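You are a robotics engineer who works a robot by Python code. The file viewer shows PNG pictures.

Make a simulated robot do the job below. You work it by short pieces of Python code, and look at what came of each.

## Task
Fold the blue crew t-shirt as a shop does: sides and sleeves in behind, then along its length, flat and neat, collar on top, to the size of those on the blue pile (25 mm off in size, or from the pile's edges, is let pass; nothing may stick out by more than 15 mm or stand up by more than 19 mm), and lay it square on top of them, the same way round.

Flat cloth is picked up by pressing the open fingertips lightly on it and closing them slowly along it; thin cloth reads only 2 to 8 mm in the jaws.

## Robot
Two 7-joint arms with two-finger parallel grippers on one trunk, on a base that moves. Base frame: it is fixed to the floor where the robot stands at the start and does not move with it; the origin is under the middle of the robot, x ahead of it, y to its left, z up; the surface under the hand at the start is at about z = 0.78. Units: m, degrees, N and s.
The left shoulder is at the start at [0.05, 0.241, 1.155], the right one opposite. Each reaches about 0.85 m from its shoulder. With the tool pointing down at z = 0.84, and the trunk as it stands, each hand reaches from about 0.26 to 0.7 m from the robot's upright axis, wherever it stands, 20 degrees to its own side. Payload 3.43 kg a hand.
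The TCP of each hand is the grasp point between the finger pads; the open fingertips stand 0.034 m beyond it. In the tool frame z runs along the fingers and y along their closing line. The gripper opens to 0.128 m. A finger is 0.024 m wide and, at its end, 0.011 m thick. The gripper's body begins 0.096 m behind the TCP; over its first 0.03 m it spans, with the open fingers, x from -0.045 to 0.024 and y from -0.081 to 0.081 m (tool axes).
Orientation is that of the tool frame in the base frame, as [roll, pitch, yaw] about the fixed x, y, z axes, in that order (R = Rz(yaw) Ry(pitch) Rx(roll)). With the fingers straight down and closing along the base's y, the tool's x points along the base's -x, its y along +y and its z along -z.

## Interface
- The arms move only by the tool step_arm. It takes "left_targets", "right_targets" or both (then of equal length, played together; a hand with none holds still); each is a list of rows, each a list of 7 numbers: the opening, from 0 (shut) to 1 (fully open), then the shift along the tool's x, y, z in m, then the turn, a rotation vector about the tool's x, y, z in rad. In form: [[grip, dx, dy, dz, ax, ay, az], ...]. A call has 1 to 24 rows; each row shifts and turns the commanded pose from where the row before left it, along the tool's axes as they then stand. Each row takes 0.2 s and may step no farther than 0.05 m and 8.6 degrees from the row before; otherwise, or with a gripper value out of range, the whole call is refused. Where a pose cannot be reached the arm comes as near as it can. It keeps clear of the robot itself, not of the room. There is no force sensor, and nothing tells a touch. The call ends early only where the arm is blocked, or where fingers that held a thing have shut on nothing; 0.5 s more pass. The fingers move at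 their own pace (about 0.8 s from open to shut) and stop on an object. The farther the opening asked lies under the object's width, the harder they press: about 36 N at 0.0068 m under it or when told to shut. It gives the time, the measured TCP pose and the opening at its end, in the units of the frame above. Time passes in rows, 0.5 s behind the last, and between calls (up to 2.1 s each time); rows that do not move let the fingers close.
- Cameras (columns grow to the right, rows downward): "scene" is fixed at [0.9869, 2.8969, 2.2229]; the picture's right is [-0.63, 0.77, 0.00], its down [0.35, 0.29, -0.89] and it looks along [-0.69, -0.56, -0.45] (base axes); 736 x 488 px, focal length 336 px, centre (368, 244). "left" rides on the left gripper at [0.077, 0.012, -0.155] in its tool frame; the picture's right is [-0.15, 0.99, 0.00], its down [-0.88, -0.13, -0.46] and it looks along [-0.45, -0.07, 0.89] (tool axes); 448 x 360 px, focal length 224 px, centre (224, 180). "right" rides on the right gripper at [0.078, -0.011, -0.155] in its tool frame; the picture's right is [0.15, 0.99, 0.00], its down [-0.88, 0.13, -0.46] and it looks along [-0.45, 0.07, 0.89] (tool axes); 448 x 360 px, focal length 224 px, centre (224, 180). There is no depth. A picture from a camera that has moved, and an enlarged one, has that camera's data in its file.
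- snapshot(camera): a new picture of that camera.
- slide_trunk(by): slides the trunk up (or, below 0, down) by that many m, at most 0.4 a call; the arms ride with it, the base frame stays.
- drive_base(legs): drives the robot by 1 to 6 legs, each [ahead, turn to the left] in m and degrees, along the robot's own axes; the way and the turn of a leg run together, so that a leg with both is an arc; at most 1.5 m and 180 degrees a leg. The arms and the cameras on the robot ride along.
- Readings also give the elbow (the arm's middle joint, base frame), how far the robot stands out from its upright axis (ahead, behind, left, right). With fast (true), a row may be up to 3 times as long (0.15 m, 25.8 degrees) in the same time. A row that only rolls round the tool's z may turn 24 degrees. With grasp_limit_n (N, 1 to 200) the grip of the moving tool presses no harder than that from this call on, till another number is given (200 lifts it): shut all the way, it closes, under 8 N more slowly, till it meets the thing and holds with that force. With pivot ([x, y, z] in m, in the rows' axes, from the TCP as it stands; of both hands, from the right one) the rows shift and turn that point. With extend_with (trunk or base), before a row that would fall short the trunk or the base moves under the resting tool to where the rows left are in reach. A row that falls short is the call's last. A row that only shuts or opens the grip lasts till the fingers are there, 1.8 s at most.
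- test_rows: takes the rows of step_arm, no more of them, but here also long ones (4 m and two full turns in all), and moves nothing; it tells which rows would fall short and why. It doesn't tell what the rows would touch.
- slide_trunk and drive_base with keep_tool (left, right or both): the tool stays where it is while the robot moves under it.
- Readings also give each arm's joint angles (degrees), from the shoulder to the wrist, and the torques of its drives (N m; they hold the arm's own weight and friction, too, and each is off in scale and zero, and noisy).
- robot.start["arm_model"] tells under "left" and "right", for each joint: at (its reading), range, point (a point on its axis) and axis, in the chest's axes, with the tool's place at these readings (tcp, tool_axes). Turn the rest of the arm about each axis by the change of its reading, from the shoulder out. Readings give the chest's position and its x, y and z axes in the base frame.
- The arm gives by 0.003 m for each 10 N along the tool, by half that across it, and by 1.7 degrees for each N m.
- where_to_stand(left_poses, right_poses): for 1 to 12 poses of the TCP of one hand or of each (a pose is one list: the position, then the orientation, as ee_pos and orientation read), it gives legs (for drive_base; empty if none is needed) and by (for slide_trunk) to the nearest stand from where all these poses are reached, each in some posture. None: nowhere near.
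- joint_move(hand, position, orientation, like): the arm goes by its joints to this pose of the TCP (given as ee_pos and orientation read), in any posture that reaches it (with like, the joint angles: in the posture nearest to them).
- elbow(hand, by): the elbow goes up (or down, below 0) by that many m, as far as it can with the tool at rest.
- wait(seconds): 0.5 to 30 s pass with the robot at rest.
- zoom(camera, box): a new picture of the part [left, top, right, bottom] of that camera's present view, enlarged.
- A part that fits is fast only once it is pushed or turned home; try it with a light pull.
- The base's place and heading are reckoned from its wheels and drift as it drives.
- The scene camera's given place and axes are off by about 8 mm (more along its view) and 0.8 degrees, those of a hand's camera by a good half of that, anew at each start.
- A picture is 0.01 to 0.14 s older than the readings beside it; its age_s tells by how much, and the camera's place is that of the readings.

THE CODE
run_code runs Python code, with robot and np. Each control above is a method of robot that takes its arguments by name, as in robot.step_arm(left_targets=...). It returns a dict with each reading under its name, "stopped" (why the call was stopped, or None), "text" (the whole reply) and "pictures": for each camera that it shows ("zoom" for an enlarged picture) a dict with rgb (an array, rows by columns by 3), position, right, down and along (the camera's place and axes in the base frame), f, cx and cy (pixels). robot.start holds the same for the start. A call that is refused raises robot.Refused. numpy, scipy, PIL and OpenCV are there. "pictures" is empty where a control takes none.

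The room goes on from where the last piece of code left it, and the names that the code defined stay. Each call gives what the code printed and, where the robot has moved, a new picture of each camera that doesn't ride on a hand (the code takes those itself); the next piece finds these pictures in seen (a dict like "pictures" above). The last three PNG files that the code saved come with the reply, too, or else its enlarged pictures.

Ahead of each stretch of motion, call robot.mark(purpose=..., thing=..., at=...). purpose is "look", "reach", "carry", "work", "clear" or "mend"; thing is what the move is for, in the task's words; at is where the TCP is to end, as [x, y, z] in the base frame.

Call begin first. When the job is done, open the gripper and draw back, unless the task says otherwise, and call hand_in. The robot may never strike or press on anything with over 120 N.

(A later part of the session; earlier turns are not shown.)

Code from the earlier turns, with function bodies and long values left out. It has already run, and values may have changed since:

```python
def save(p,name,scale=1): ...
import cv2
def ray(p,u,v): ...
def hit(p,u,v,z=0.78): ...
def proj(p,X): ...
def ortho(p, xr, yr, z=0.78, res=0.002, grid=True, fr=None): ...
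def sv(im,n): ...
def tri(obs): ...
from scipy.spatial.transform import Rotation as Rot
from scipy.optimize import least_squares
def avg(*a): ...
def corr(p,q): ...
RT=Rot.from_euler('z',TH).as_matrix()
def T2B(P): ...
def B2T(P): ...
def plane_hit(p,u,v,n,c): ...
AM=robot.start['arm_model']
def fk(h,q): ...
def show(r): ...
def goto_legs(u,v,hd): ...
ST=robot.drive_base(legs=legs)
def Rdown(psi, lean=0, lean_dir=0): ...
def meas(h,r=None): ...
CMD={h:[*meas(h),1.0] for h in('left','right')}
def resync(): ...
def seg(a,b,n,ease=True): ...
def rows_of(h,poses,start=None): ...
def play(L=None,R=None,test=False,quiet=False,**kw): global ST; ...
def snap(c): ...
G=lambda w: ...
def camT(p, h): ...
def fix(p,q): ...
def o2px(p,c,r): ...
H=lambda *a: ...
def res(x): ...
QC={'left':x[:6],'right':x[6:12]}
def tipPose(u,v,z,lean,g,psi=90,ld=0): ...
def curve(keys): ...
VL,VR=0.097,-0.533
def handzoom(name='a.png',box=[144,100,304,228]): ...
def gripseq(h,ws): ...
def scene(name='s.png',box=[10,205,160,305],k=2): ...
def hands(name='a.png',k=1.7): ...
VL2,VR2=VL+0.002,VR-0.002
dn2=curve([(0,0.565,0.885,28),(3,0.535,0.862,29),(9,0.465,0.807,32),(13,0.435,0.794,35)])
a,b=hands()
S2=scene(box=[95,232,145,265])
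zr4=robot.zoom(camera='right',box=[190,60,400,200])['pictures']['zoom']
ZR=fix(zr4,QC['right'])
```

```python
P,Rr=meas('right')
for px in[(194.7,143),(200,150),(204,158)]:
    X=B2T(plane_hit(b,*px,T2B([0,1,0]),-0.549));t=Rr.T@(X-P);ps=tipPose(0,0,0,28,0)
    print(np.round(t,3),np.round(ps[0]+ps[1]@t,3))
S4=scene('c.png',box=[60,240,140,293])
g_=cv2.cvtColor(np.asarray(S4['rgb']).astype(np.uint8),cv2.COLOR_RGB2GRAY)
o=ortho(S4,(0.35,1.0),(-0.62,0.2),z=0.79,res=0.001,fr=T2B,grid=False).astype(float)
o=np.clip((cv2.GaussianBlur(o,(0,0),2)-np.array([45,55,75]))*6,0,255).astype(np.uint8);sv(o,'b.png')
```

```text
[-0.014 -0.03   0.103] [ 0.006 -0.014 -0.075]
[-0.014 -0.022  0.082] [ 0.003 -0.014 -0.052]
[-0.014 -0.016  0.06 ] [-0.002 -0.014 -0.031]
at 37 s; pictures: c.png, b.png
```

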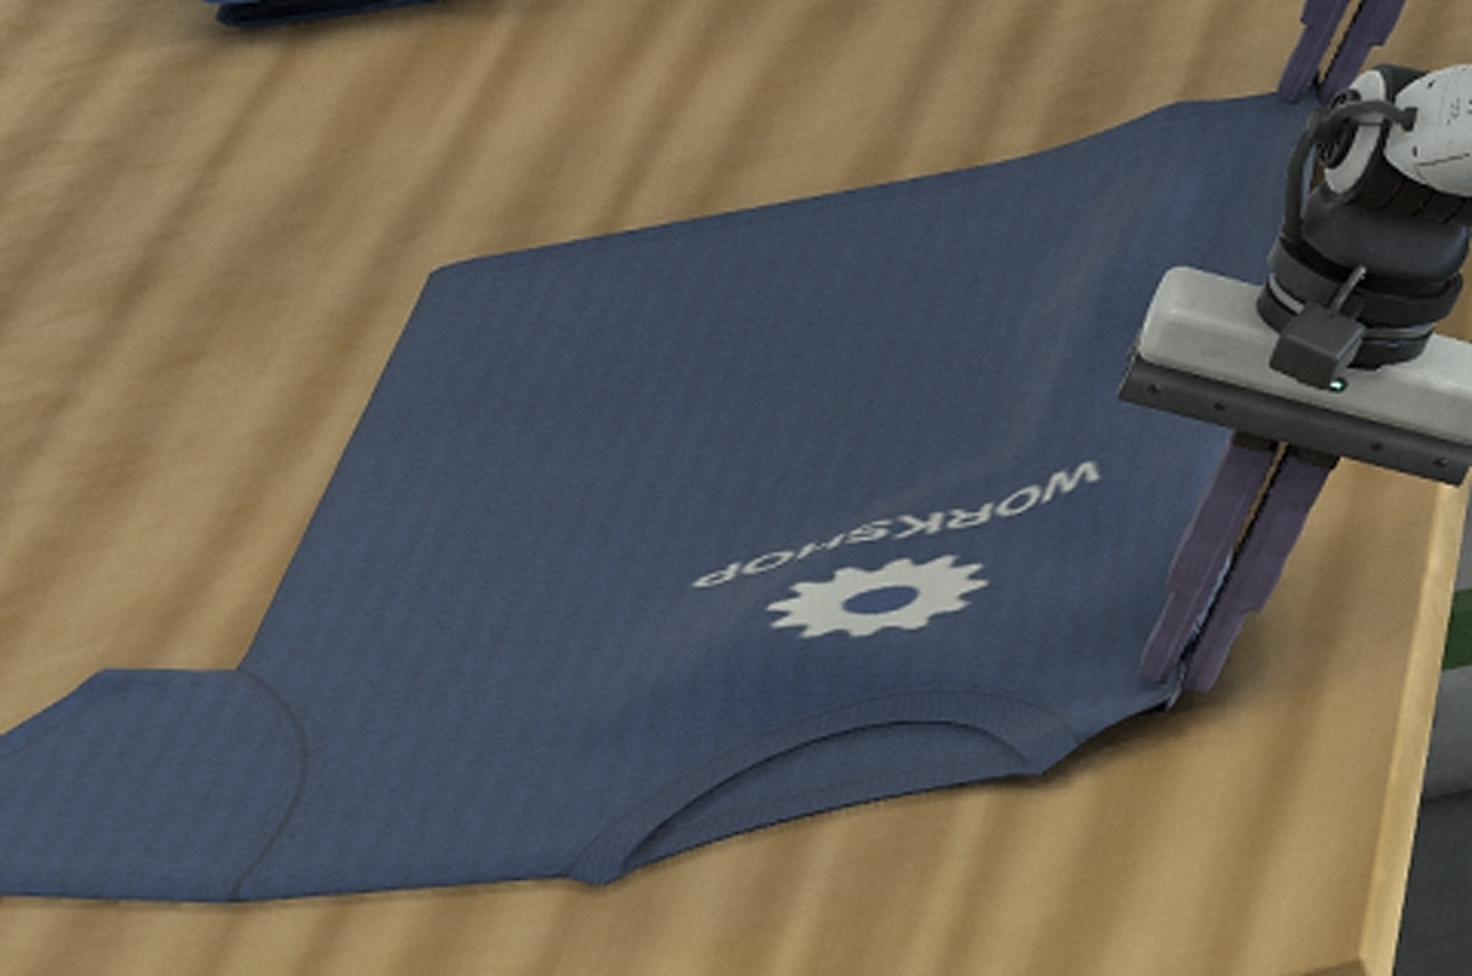

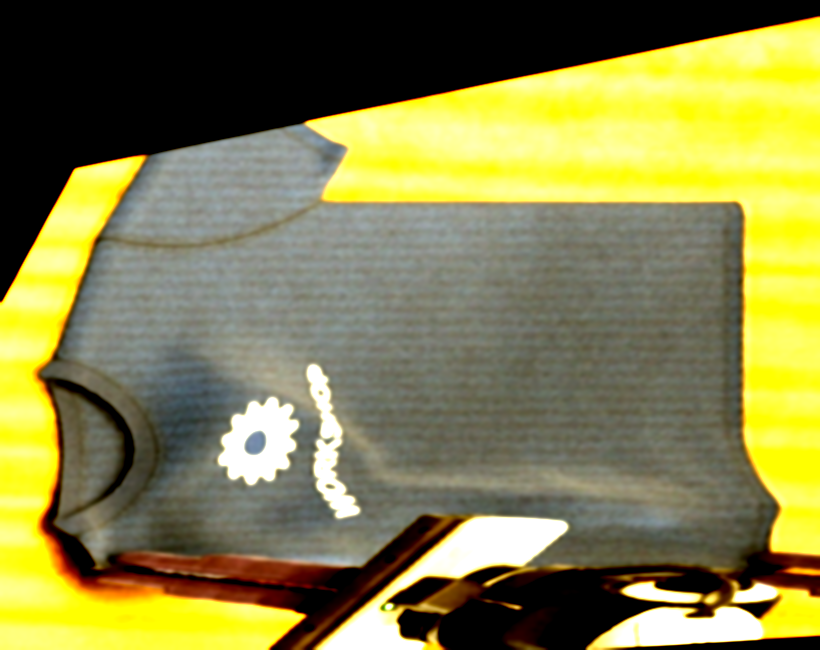

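```python
rel=curve([(0,0.435,0.794,35,0.0),(1,0.4345,0.7948,35,0.018),(3,0.431,0.798,35,0.020),(6,0.412,0.822,33,0.024),(12,0.46,0.93,12,0.046)])
rel[0,3]=0.018
robot.mark(purpose='clear',thing='blue crew t-shirt',at=T2B(tipPose(0.46,VL,0.93,12,0)[0]).tolist())
r=play([tipPose(u,VL2,z,a,G(w)) for u,z,a,w in rel],[tipPose(u,VR2,z,a,G(w)) for u,z,a,w in rel])
a,b=hands();S5=scene()
sv(np.vstack([ortho(a,(0.33,0.98),(-0.65,0.25),z=0.782,res=0.0015,fr=T2B),ortho(b,(0.33,0.98),(-0.65,0.25),z=0.782,res=0.0015,fr=T2B)]),'b.png')
```

```text
stopped: None t 38.8
left T [0.4052 0.0991 0.8311] [145.3, 0.2, 66.5] w 0.0213 q [69.3, 87.2, -105.6, 142.7, 23.2, -56.2, -13.6] tq [5.3, 3.35, 3.76, 1.46, -0.56, 0.3, -0.01]
right T [ 0.411  -0.5355  0.8259] [144.9, -0.1, 66.2] w 0.0211 q [-44.3, 91.1, 4.1, 143.9, -162.0, 56.1, -7.7] tq [5.03, 5.67, 3.42, 2.87, -0.47, 0.0, -0.11]
base T [ 0.051 -0.219] 1.7 chest z 1.1552
left err mm [-4.770e+01  1.000e-01 -1.322e+02] deg [ -0.2 -22.7   0.1]
right err mm [ -42.    -0.5 -137.4] deg [  0.  -23.1  -0.3]
at 39 s; pictures: scene, a.png, s.png, b.png
```

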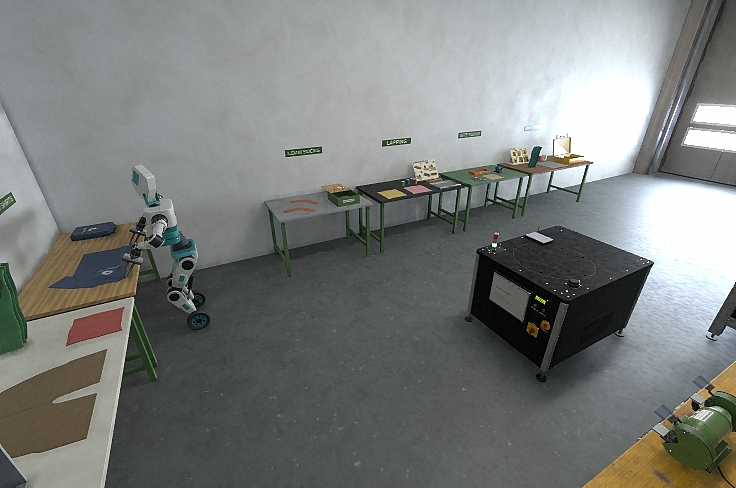

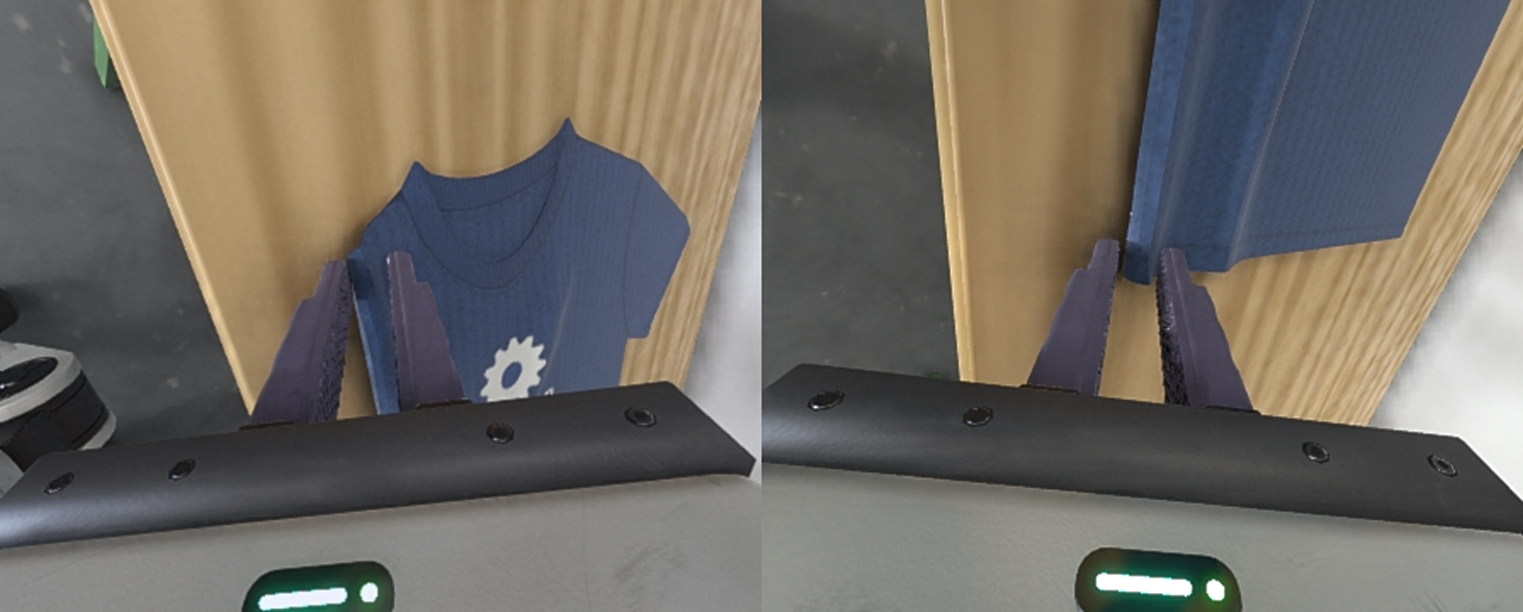

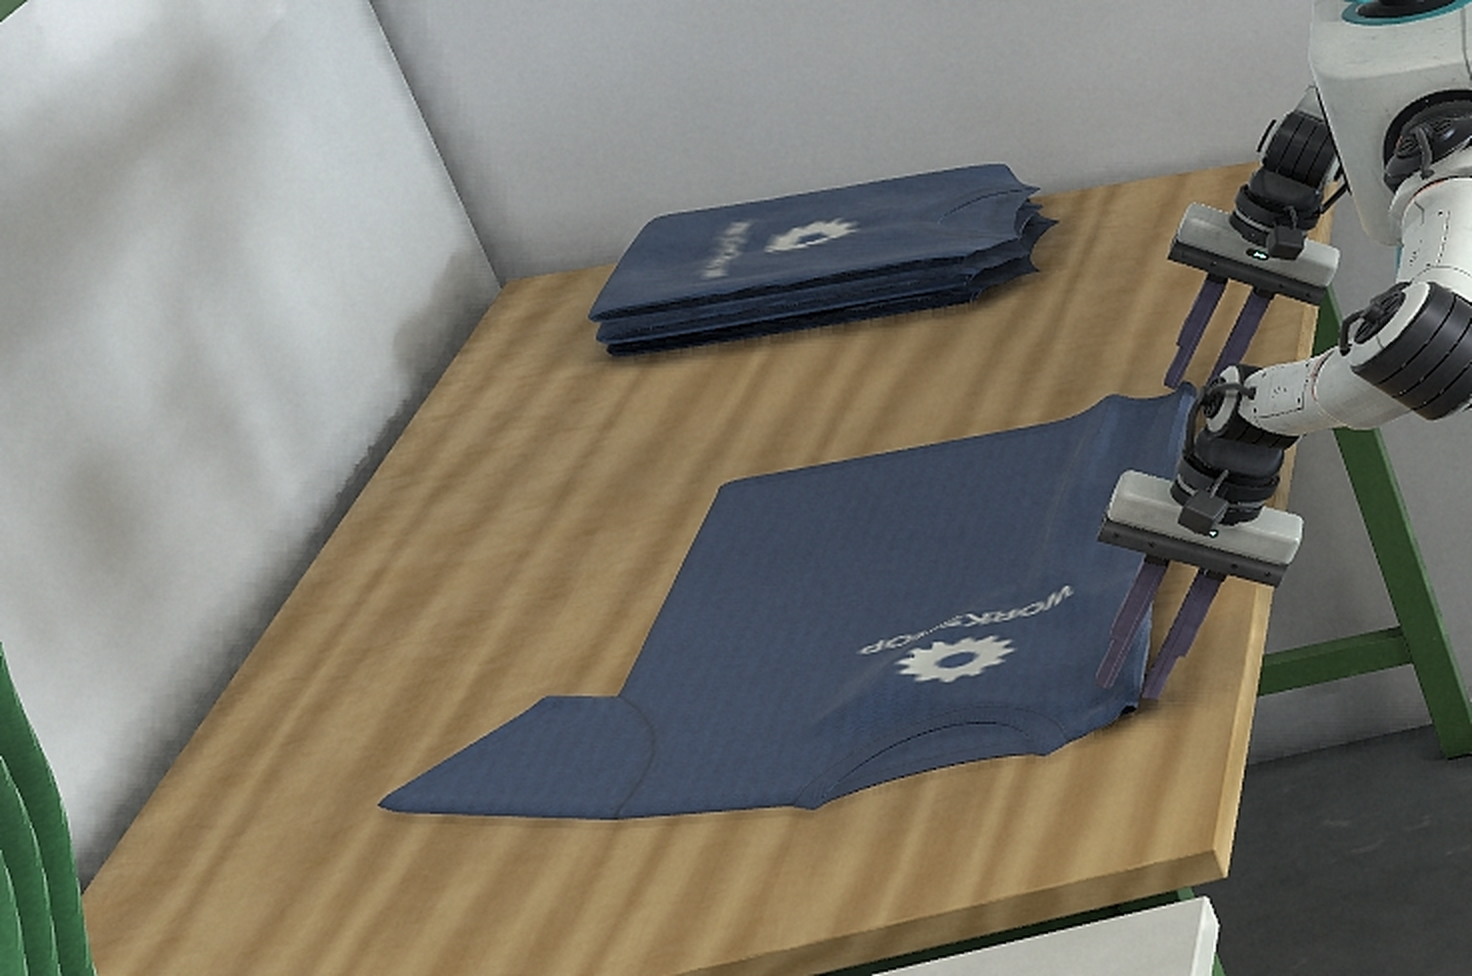

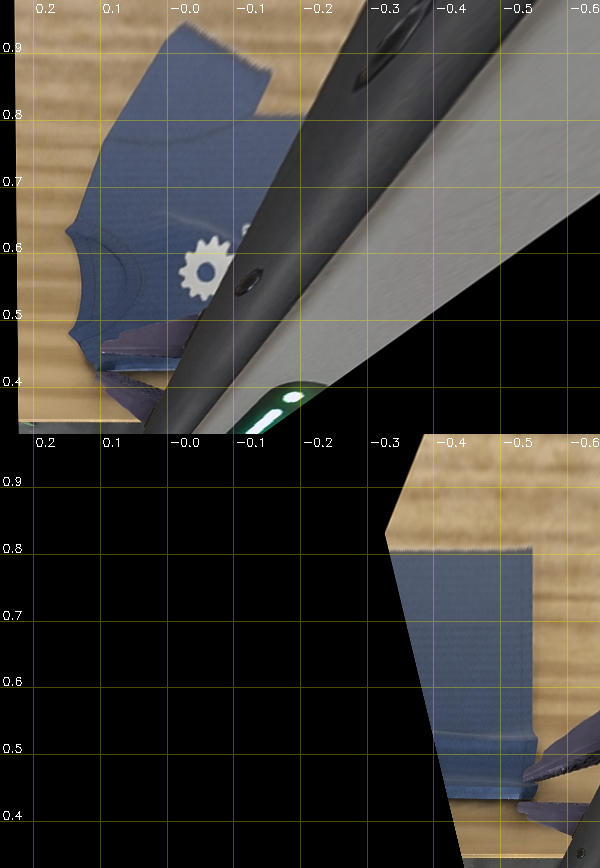

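```python
print(r['text'][:600])
resync()
for h in CMD: CMD[h][2]=G(0.021)
def tipof(h): return CMD[h][0]+0.034*CMD[h][1][:,2]
tl,tr=tipof('left'),tipof('right')
cl=curve([(0,tl[0],tl[2],35,0.021),(3,0.428,0.83,27,0.026),(10,0.50,0.94,5,0.046)])
cr=curve([(0,tr[0],tr[2],35,0.021),(3,0.43,0.83,27,0.026),(10,0.50,0.94,5,0.046)])
Lp=[tipPose(u,VL2,z,a,G(w)) for u,z,a,w in cl];Rp=[tipPose(u,VR2,z,a,G(w)) for u,z,a,w in cr]
t=play(Lp,Rp,test=True)
if 'every row' in t['text']:
    r=play(Lp,Rp)
    a,b=hands();S5=scene(box=[60,235,145,293])
    sv(np.vstack([ortho(a,(0.33,0.98),(-0.65,0.25),z=0.782,res=0.0015,fr=T2B),ortho(b,(0.33,0.98),(-0.65,0.25),z=0.782,res=0.0015,fr=T2B)]),'b.png')
```

```text
t: 38.8
left_ee_pos: [0.4111, -0.0709, 0.8311]
left_orientation: [145.3, 0.2, 66.5]
left_grip_width: 0.0213
left_joint angles: [69.3, 87.2, -105.6, 142.7, 23.2, -56.2, -13.6]
left_joint torques: [5.3, 3.35, 3.76, 1.46, -0.56, 0.3, -0.01]
left_elbow: [0.238, 0.257, 1.138]
right_ee_pos: [0.163, -0.655, 0.8259]
right_orientation: [144.9, -0.1, 66.2]
right_grip_width: 0.0211
right_joint angles: [-44.3, 91.1, 4.1, 143.9, -162.0, 56.1, -7.7]
right_joint torques: [5.03, 5.67, 3.42, 2.87, -0.47, 0.0, -0.11]
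right_elbow: [-0.181, -0.761, 1.147]
right hand out of reach, approached as far as the arm can:
every row is in reach
stopped: None t 41.4
left T [0.4979 0.098  0.9741] [175.1, -0.2, 66.5] w 0.0464 q [97.0, 61.8, -88.7, 107.1, 91.8, -92.7, -46.4] tq [11.11, -0.26, 5.46, -1.19, -0.23, 0.25, 0.08]
right T [ 0.4972 -0.5342  0.9738] [175.1, -0.2, 66.6] w 0.0462 q [-39.1, 123.6, 35.8, 110.9, -71.6, 70.0, -48.8] tq [10.76, 5.96, 5.12, -2.11, -0.02, -0.06, -0.06]
base T [ 0.051 -0.219] 1.7 chest z 1.1547
left err mm [ 0.8 -1.   0.2] deg [0.2 0.1 0. ]
right err mm [ 0.2  0.8 -0.1] deg [0.2 0.1 0.1]
at 41 s; pictures: scene, a.png, s.png, b.png
```

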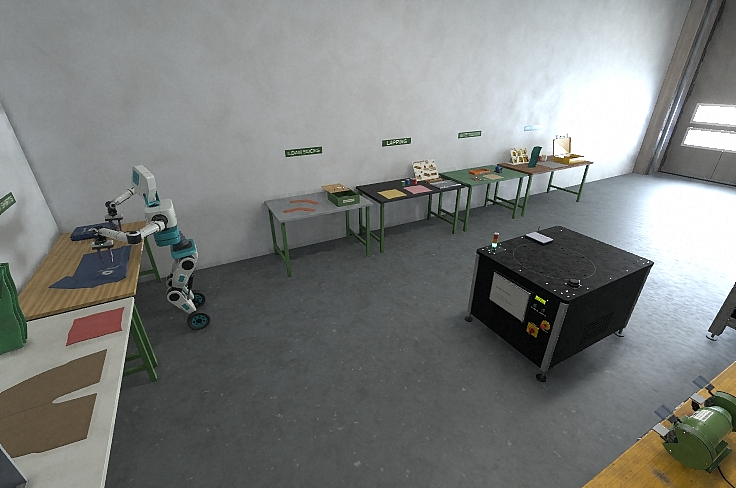

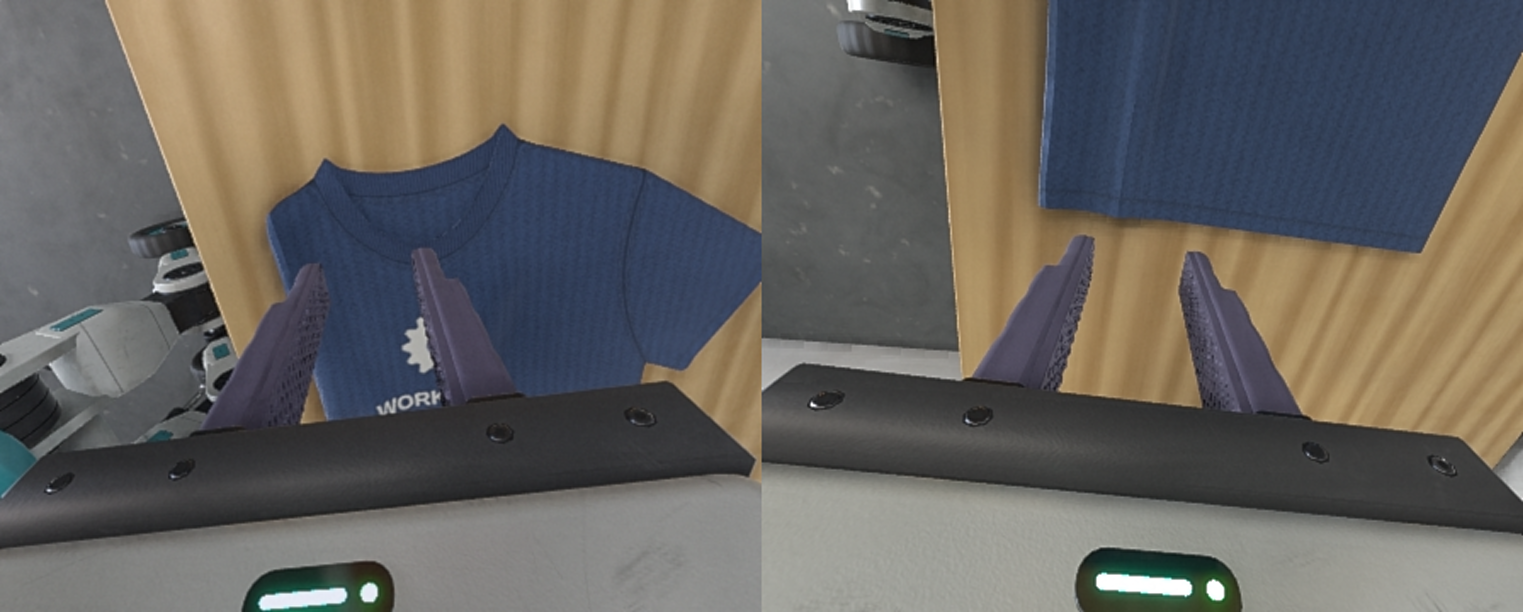

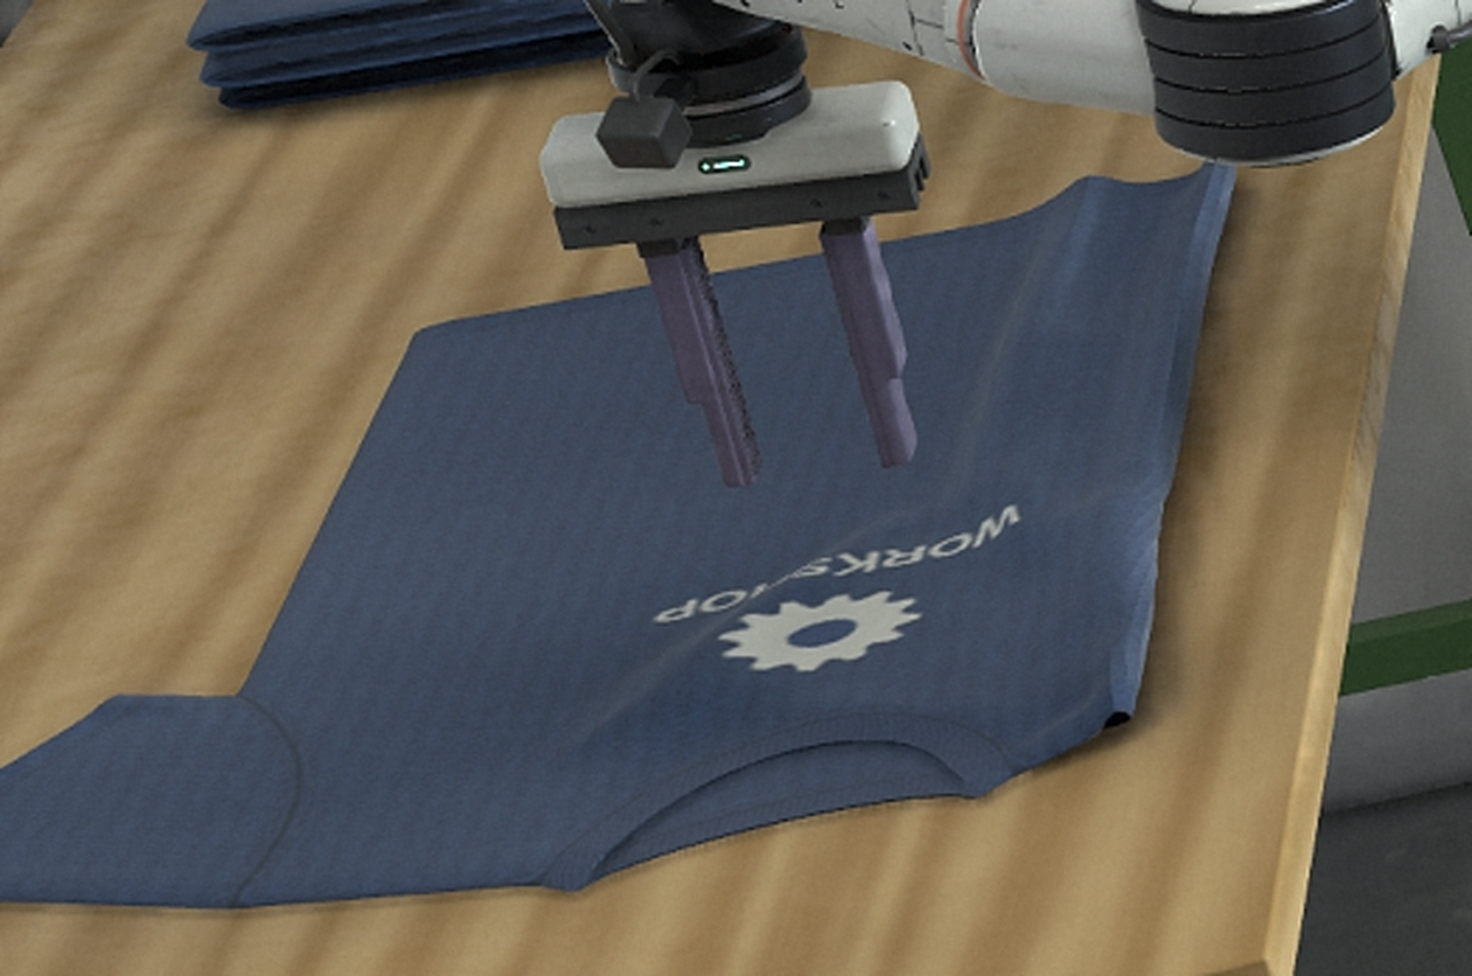

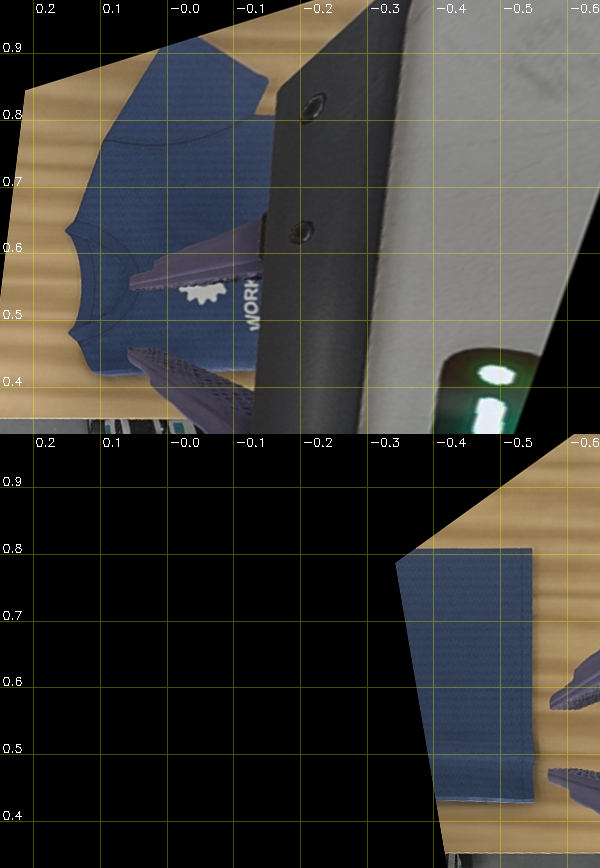

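```python
def eulB(Rt): return Rot.from_matrix(RT@Rt).as_euler('xyz',degrees=True).tolist()
def ik(h,pT,RT_,q0,base=None,w=0.002):
    cp=np.array(ST['chest position']);ca=np.array(ST['chest axes']).T
    pc=ca.T@(T2B(pT)-cp);Rc=ca.T@RT@RT_
    rg=np.array(AM[h]['range'])
    def f(q):
        p,Rr,_=fk(h,q);return np.r_[(p-pc)*10,Rot.from_matrix(Rr@Rc.T).as_rotvec()*2,(q-q0)*w*0.017]
    s=least_squares(f,np.clip(q0,rg[:,0]+1,rg[:,1]-1),bounds=(rg[:,0],rg[:,1]));return s.x,np.linalg.norm(s.fun[:6])
pR=np.array([0.56,-0.64,0.91]);RR=Rdown(-90,25,90)
q,e=ik('right',pR,RR,np.array([90,55,-90,95,80,-70,-50.]));print(np.round(q),e)
q0=np.array(ST['right_joint angles'])
cp=np.array(ST['chest position']);ca=np.array(ST['chest axes']).T
for k in np.linspace(0,1,11):
    p,Rr,pts=fk('right',q0+(q-q0)*k);print(np.round(B2T(cp+ca@(p+0.034*Rr[:,2])),2),np.round(B2T(cp+ca@pts[3]),2))
```

```text
[ 81.  66. -83.  67. 112. -87. -89.] 4.2892870498735905e-06
[ 0.5  -0.53  0.94] [ 0.24 -0.71  1.29]
[ 0.54 -0.51  0.99] [ 0.2  -0.73  1.28]
[ 0.61 -0.52  1.06] [ 0.17 -0.74  1.27]
[ 0.67 -0.6   1.14] [ 0.14 -0.76  1.24]
[ 0.7  -0.72  1.18] [ 0.13 -0.77  1.21]
[ 0.69 -0.84  1.15] [ 0.13 -0.77  1.18]
[ 0.68 -0.91  1.06] [ 0.14 -0.77  1.15]
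[ 0.66 -0.9   0.95] [ 0.16 -0.77  1.13]
[ 0.63 -0.83  0.87] [ 0.19 -0.76  1.12]
[ 0.6  -0.72  0.85] [ 0.23 -0.75  1.12]
[ 0.56 -0.63  0.88] [ 0.26 -0.73  1.14]
at 41 s; pictures: none, as the robot has not moved
```

```python
pR=np.array([0.56,-0.63,0.92])
robot.mark(purpose='reach',thing='blue crew t-shirt',at=T2B(pR).tolist())
try:
    r=robot.joint_move(hand='right',position=T2B(pR).tolist(),orientation=eulB(RR),like=q.tolist());ST=r;show(r);resync()
    b=fix(snap('right'),QC['right']);save(b,'a.png',2)
    c=proj(b,T2B([0.48,-0.549,0.785]))[0];print(c)
    zr5=robot.zoom(camera='right',box=[int(c[0]-55),int(c[1]-44),int(c[0]+55),int(c[1]+44)])['pictures']['zoom'];save(zr5,'b.png',2.5)
except robot.Refused as e: print(e)
```

```text
stopped: None t 47.1
left T [0.4973 0.0982 0.9742] [175.0, -0.2, 66.5] w 0.0464 q [97.6, 61.9, -89.6, 107.3, 92.0, -92.3, -46.3] tq [11.59, -0.7, 5.75, -1.54, -0.16, 0.18, 0.04]
right T [ 0.5602 -0.6289  0.9205] [180.0, 24.9, -113.3] w 0.0462 q [-62.6, 120.1, 40.6, 69.1, 138.5, -73.4, -96.5] tq [11.96, 5.1, 5.38, -2.86, 0.59, 0.01, -0.13]
base T [ 0.051 -0.219] 1.7 chest z 1.1553
[275.52157401 143.89804849]
at 47 s; pictures: scene, a.png, b.png
```

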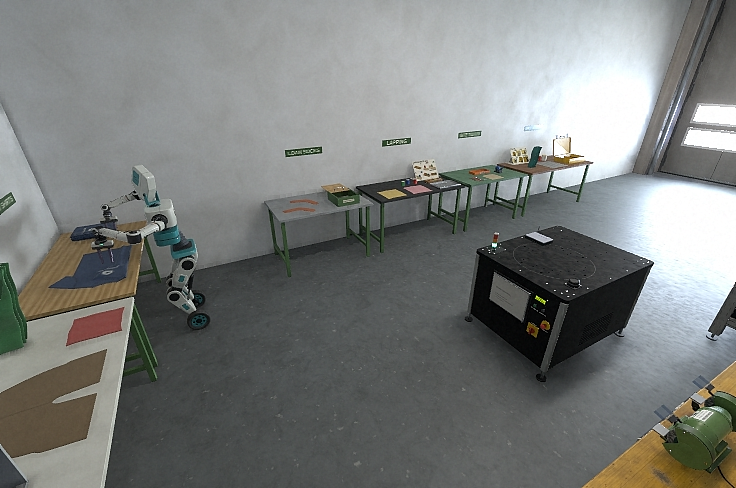

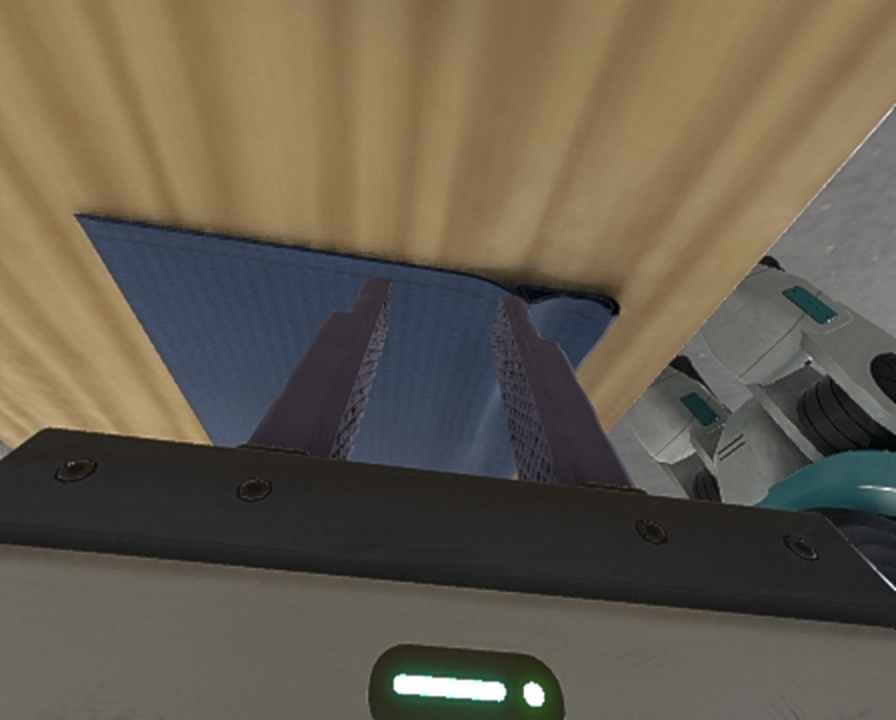

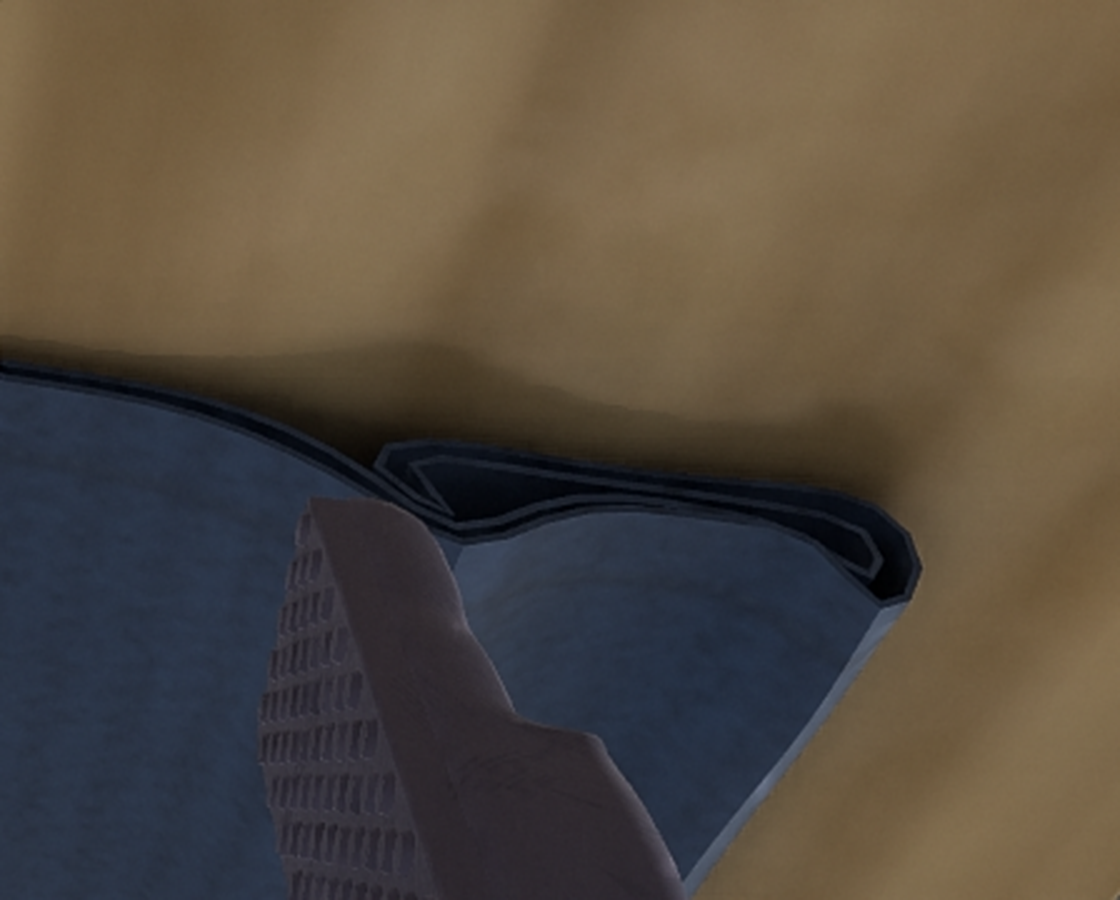

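```python
ZR=fix(zr5,QC['right'])
for n,px in [('apex',(885,603)),('outer',(920,570)),('bot',(830,490)),('bot2',(600,463)),('edgeb',(410,441)),('edge',(376,465)),('hooktip',(452,515)),('humptop',(460,543)),('valley',(650,513)),('flat',(0,380)),('flatb',(0,362))]:
    print(n,np.round(B2T(plane_hit(ZR,px[0]/2.5,px[1]/2.5,T2B([0,1,0]),-0.549)),4))
print(np.round(B2T(hit(b,77/2,215/2,0.782)),4))
pR=np.array([0.704-0.12,-0.56,0.89]);RR=Rdown(-90)
q,e=ik('right',pR,RR,np.array([90,55,-90,85,90,-85,-55.]));print(np.round(q),e)
q0=np.array(ST['right_joint angles'])
for k in np.linspace(0,1,11):
    p,Rr,pts=fk('right',q0+(q-q0)*k);print(np.round(B2T(cp+ca@p),2),np.round(B2T(cp+ca@pts[3]),2))
```

```text
apex [ 0.4364 -0.549   0.8044]
outer [ 0.43   -0.549   0.7968]
bot [ 0.4409 -0.549   0.7831]
bot2 [ 0.4749 -0.549   0.7847]
edgeb [ 0.5025 -0.549   0.7861]
edge [ 0.5076 -0.549   0.792 ]
hooktip [ 0.4972 -0.549   0.7997]
humptop [ 0.4963 -0.549   0.8049]
valley [ 0.4685 -0.549   0.7934]
flat [ 0.5606 -0.549   0.7862]
flatb [ 0.5609 -0.549   0.7825]
[ 0.8073 -0.5476  0.782 ]
[ 88.  54. -92.  82.  89. -86. -60.] 3.742409738706239e-07
[ 0.56 -0.63  0.92] [ 0.27 -0.72  1.22]
[ 0.53 -0.71  0.94] [ 0.23 -0.74  1.23]
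[ 0.49 -0.76  0.94] [ 0.19 -0.75  1.22]
[ 0.45 -0.79  0.92] [ 0.15 -0.76  1.2 ]
[ 0.43 -0.78  0.88] [ 0.14 -0.77  1.17]
[ 0.43 -0.76  0.85] [ 0.14 -0.77  1.13]
[ 0.45 -0.71  0.82] [ 0.16 -0.76  1.1 ]
[ 0.48 -0.66  0.81] [ 0.2  -0.75  1.09]
[ 0.51 -0.61  0.82] [ 0.24 -0.74  1.09]
[ 0.55 -0.58  0.85] [ 0.28 -0.72  1.11]
[ 0.58 -0.56  0.89] [ 0.32 -0.69  1.15]
at 47 s; pictures: none, as the robot has not moved
```

```python
def devi(q0,q1,h='right'):
    P=np.array([fk(h,q0+(q1-q0)*k)[0] for k in np.linspace(0,1,21)]);a,b_=P[0],P[-1];d=(b_-a)/np.linalg.norm(b_-a)
    t=np.clip((P-a)@d,0,np.linalg.norm(b_-a));return np.linalg.norm(P-a-np.outer(t,d),axis=1).max(),min(a[2],b_[2])-P[:,2].min()
for pR in ([0.584,-0.56,0.89],[0.55,-0.58,0.95],[0.52,-0.6,0.93]):
  for g0 in ([70,55,-70,85,70,-85,-55],[88,54,-92,82,89,-86,-60],[105,54,-110,82,105,-80,-60],[120,50,-130,82,120,-70,-60],[130,45,-145,82,130,-60,-60]):
    q,e=ik('right',np.array(pR),RR,np.array(g0,float));print(pR,np.round(q),round(e,4),np.round(devi(q0,q),3))
```

```text
[0.584, -0.56, 0.89] [ 73.  52. -69.  82.  79. -95. -61.] 0.0 [0.207 0.069]
[0.584, -0.56, 0.89] [ 88.  54. -92.  82.  89. -86. -60.] 0.0 [0.203 0.075]
[0.584, -0.56, 0.89] [ 102.   52. -113.   82.   99.  -77.  -60.] 0.0 [0.199 0.086]
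[0.584, -0.56, 0.89] [ 114.   46. -135.   82.  112.  -67.  -63.] 0.0 [0.194 0.103]
[0.584, -0.56, 0.89] [ 120.   41. -147.   82.  121.  -61.  -67.] 0.0 [0.189 0.114]
[0.55, -0.58, 0.95] [  77.   59.  -66.   91.   83. -102.  -59.] 0.0 [0.186 0.041]
[0.55, -0.58, 0.95] [ 94.  61. -90.  91.  92. -94. -59.] 0.0 [0.184 0.047]
[0.55, -0.58, 0.95] [ 110.   60. -112.   91.  100.  -85.  -60.] 0.0 [0.183 0.059]
[0.55, -0.58, 0.95] [ 125.   54. -135.   91.  110.  -75.  -62.] 0.0 [0.177 0.077]
[0.55, -0.58, 0.95] [ 132.   49. -147.   91.  118.  -69.  -65.] 0.0 [0.173 0.088]
[0.52, -0.6, 0.93] [ 73.  66. -67.  97.  84. -99. -59.] 0.0 [0.181 0.037]
[0.52, -0.6, 0.93] [ 92.  68. -90.  97.  91. -91. -59.] 0.0 [0.183 0.044]
[0.52, -0.6, 0.93] [ 109.   67. -112.   97.   97.  -84.  -60.] 0.0 [0.184 0.054]
[0.52, -0.6, 0.93] [ 127.   61. -138.   97.  106.  -74.  -62.] 0.0 [0.181 0.073]
[0.52, -0.6, 0.93] [ 133.   57. -147.   97.  111.  -70.  -63.] 0.0 [0.177 0.082]
at 47 s; pictures: none, as the robot has not moved
```

```python
pR=np.array([0.53,-0.595,0.935])
q,e=ik('right',pR,RR,np.array([78,64,-72,95,85,-98,-59.]));print(np.round(q),devi(q0,q))
robot.mark(purpose='reach',thing='blue crew t-shirt',at=T2B(pR).tolist())
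try:
    r=robot.joint_move(hand='right',position=T2B(pR).tolist(),orientation=eulB(RR),like=q.tolist());ST=r;show(r);resync()
except robot.Refused as e: print(e)
```

```text
[ 78.  65. -72.  95.  86. -98. -59.] (np.float64(0.1838740241473308), np.float64(0.03979449264342766))
stopped: None t 52.2
left T [0.4974 0.098  0.974 ] [175.0, -0.2, 66.5] w 0.0464 q [96.9, 61.9, -88.7, 107.4, 91.7, -92.6, -46.3] tq [11.64, -0.31, 5.66, -1.51, -0.16, 0.17, 0.03]
right T [ 0.5299 -0.5949  0.9346] [180.0, -0.1, -113.4] w 0.0462 q [75.4, 64.5, -68.0, 95.0, 84.4, -99.2, -59.6] tq [11.36, 2.21, 6.11, -0.06, 0.16, 0.03, -0.12]
base T [ 0.051 -0.219] 1.7 chest z 1.1554
at 52 s; pictures: scene
```

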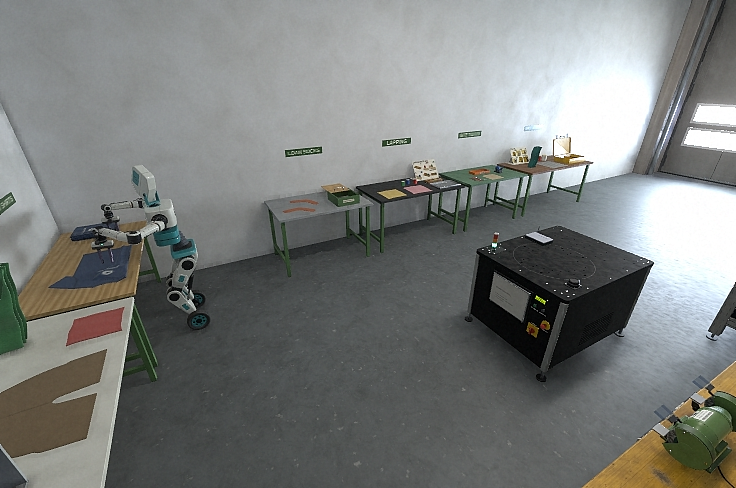

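```python
robot.mark(purpose='reach',thing='blue crew t-shirt',at=T2B([0.704,0.097,0.86]).tolist())
r=robot.drive_base(legs=[[0.115,-1.7]]);ST=r;show(r);resync()
g=G(0.046)
Lp=seg(CMD['left'],tipPose(0.704,0.097,0.83,0,g),7);Rp=seg(CMD['right'],tipPose(0.704,-0.533,0.83,0,g,-90),7)
r=play(Lp,Rp)
a,b=hands()
sv(np.hstack([ortho(a,(0.38,0.98),(-0.15,0.25),z=0.783,res=0.001,fr=T2B),ortho(b,(0.38,0.98),(-0.7,-0.3),z=0.783,res=0.001,fr=T2B)]),'c.png')
```

```text
stopped: None t 53.8
left T [0.6214 0.0852 0.9741] [175.0, -0.2, 64.7] w 0.0464 q [96.9, 61.9, -88.7, 107.4, 91.7, -92.6, -46.3] tq [11.63, -0.47, 5.72, -1.53, -0.16, 0.17, 0.03]
right T [ 0.6325 -0.6086  0.9352] [-180.0, 0.0, -115.2] w 0.0462 q [75.4, 64.5, -68.0, 94.9, 84.4, -99.2, -59.7] tq [12.08, 2.33, 5.75, 0.44, -0.02, 0.03, -0.1]
base T [ 0.167 -0.217] -0.2 chest z 1.1554
stopped: None t 55.7
left T [0.7041 0.0965 0.8632] [179.9, -0.2, 66.2] w 0.0464 q [84.6, 47.5, -91.8, 79.0, 87.3, -83.6, -58.4] tq [15.41, 1.06, 5.6, -0.59, -0.18, 0.2, 0.09]
right T [ 0.7043 -0.533   0.8644] [-180.0, -0.2, -113.7] w 0.0462 q [72.2, 45.6, -71.8, 79.0, 76.7, -92.8, -58.9] tq [13.67, 2.03, 5.54, 1.27, -0.05, 0.19, -0.09]
base T [ 0.168 -0.217] -0.2 chest z 1.1554
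left err mm [ 0.1 -0.5 -0.8] deg [ 0.2 -0.1 -0.3]
right err mm [ 0.3 -0.   0.4] deg [-0.2  0.  -0.2]
at 56 s; pictures: scene, a.png, c.png
```

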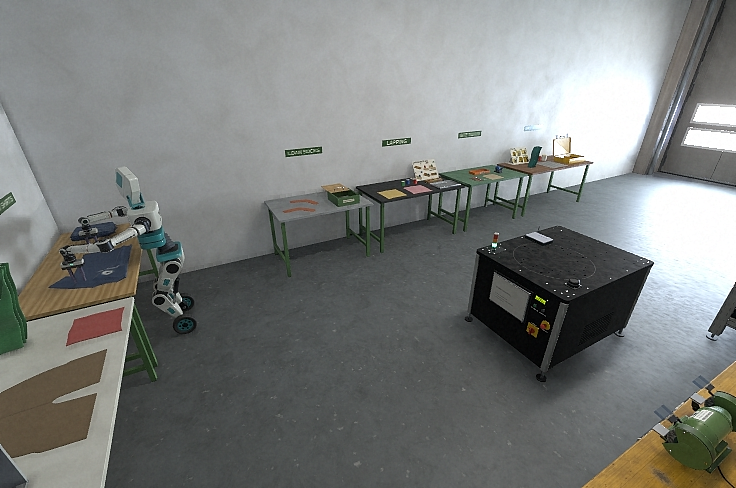

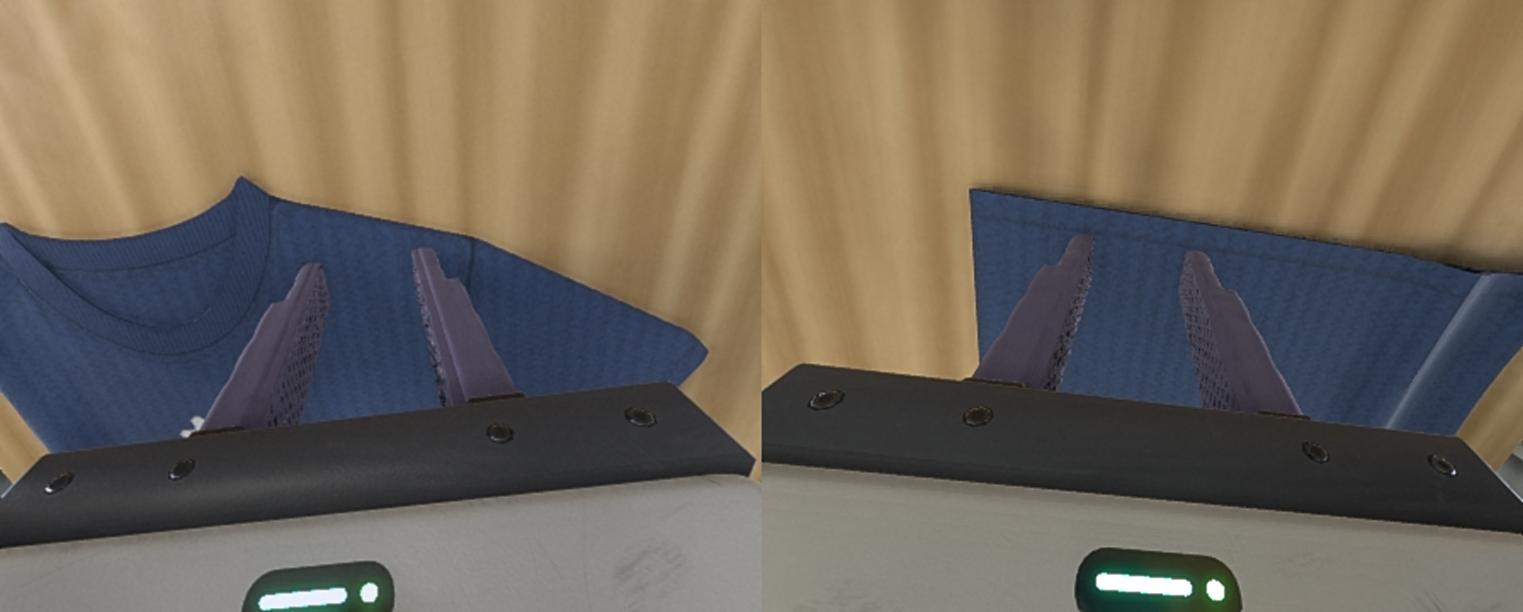

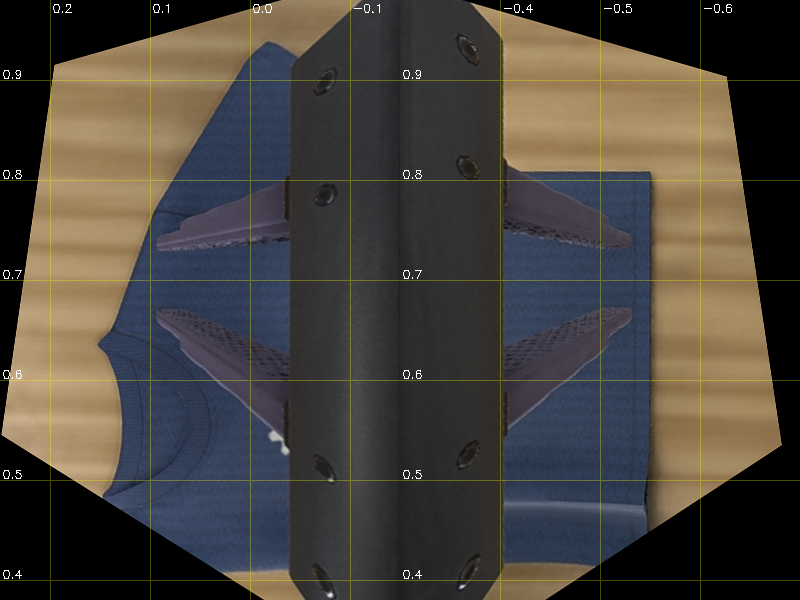

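```python
UL,UR,VL,VR=0.706,0.709,0.095,-0.533
robot.mark(purpose='reach',thing='blue crew t-shirt',at=T2B([UL,VL,0.813]).tolist())
r=play(seg(CMD['left'],tipPose(UL,VL,0.779,0,g),6),seg(CMD['right'],tipPose(UR,VR,0.7795,0,g,-90),6),quiet=True)
robot.mark(purpose='work',thing='blue crew t-shirt',at=T2B([UL,VL,0.813]).tolist())
ws=list(np.linspace(0.046,0,7)[1:])
r=play(gripseq('left',ws),gripseq('right',ws))
_=handzoom();_=scene()
def far(tr,dv=0.002):
    return [tipPose(u+(UL-0.7075),VL+dv*min(1,k),z,a,G(w)) for u,z,a,k,w in tr],[tipPose(u+(UR-0.7075),VR-dv*min(1,k),z,a,G(w),-90) for u,z,a,k,w in tr]
up2=curve([(0,0.7075,0.779,0,0,0),(3,0.697,0.815,0,0.5,0),(8,0.635,0.915,-2,1,0),(13,0.55,0.985,-4,1,0),(18,0.475,1.015,-5,1,0)])
dn3=curve([(0,0.475,1.015,-5,1,0),(3,0.485,0.99,-6,1,0),(10,0.575,0.885,-12,1,0),(14,0.612,0.85,-16,1,0),(20,0.683,0.797,-24,1,0)])
_=play(*far(np.vstack([up2,dn3])),test=True)
```

```text
left err mm [ 0.3 -0.1  3.2] deg [-0.  -0.2 -0.2]
right err mm [ 0.1 -0.4  3.3] deg [-0.2 -0.1 -0.2]
stopped: None t 61.2
left T [0.7067 0.0943 0.8163] [179.6, 0.0, 66.4] w 0.0035 q [80.4, 45.7, -93.9, 76.0, 85.8, -77.7, -59.0] tq [11.89, 2.13, 3.77, -0.93, -0.33, 0.06, 0.01]
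right T [ 0.7101 -0.533   0.8169] [-179.8, -0.1, -113.8] w 0.004 q [67.8, 43.5, -72.7, 74.6, 74.1, -87.3, -60.7] tq [12.3, 2.44, 3.54, 0.25, -0.18, -0.02, -0.18]
base T [ 0.168 -0.217] -0.2 chest z 1.1555
left err mm [ 0.7 -0.7  3.3] deg [-0.  -0.4 -0.1]
right err mm [ 1.1 -0.   3.4] deg [-0.1 -0.2 -0.3]
every row is in reach
at 61 s; pictures: scene, a.png, s.png
```

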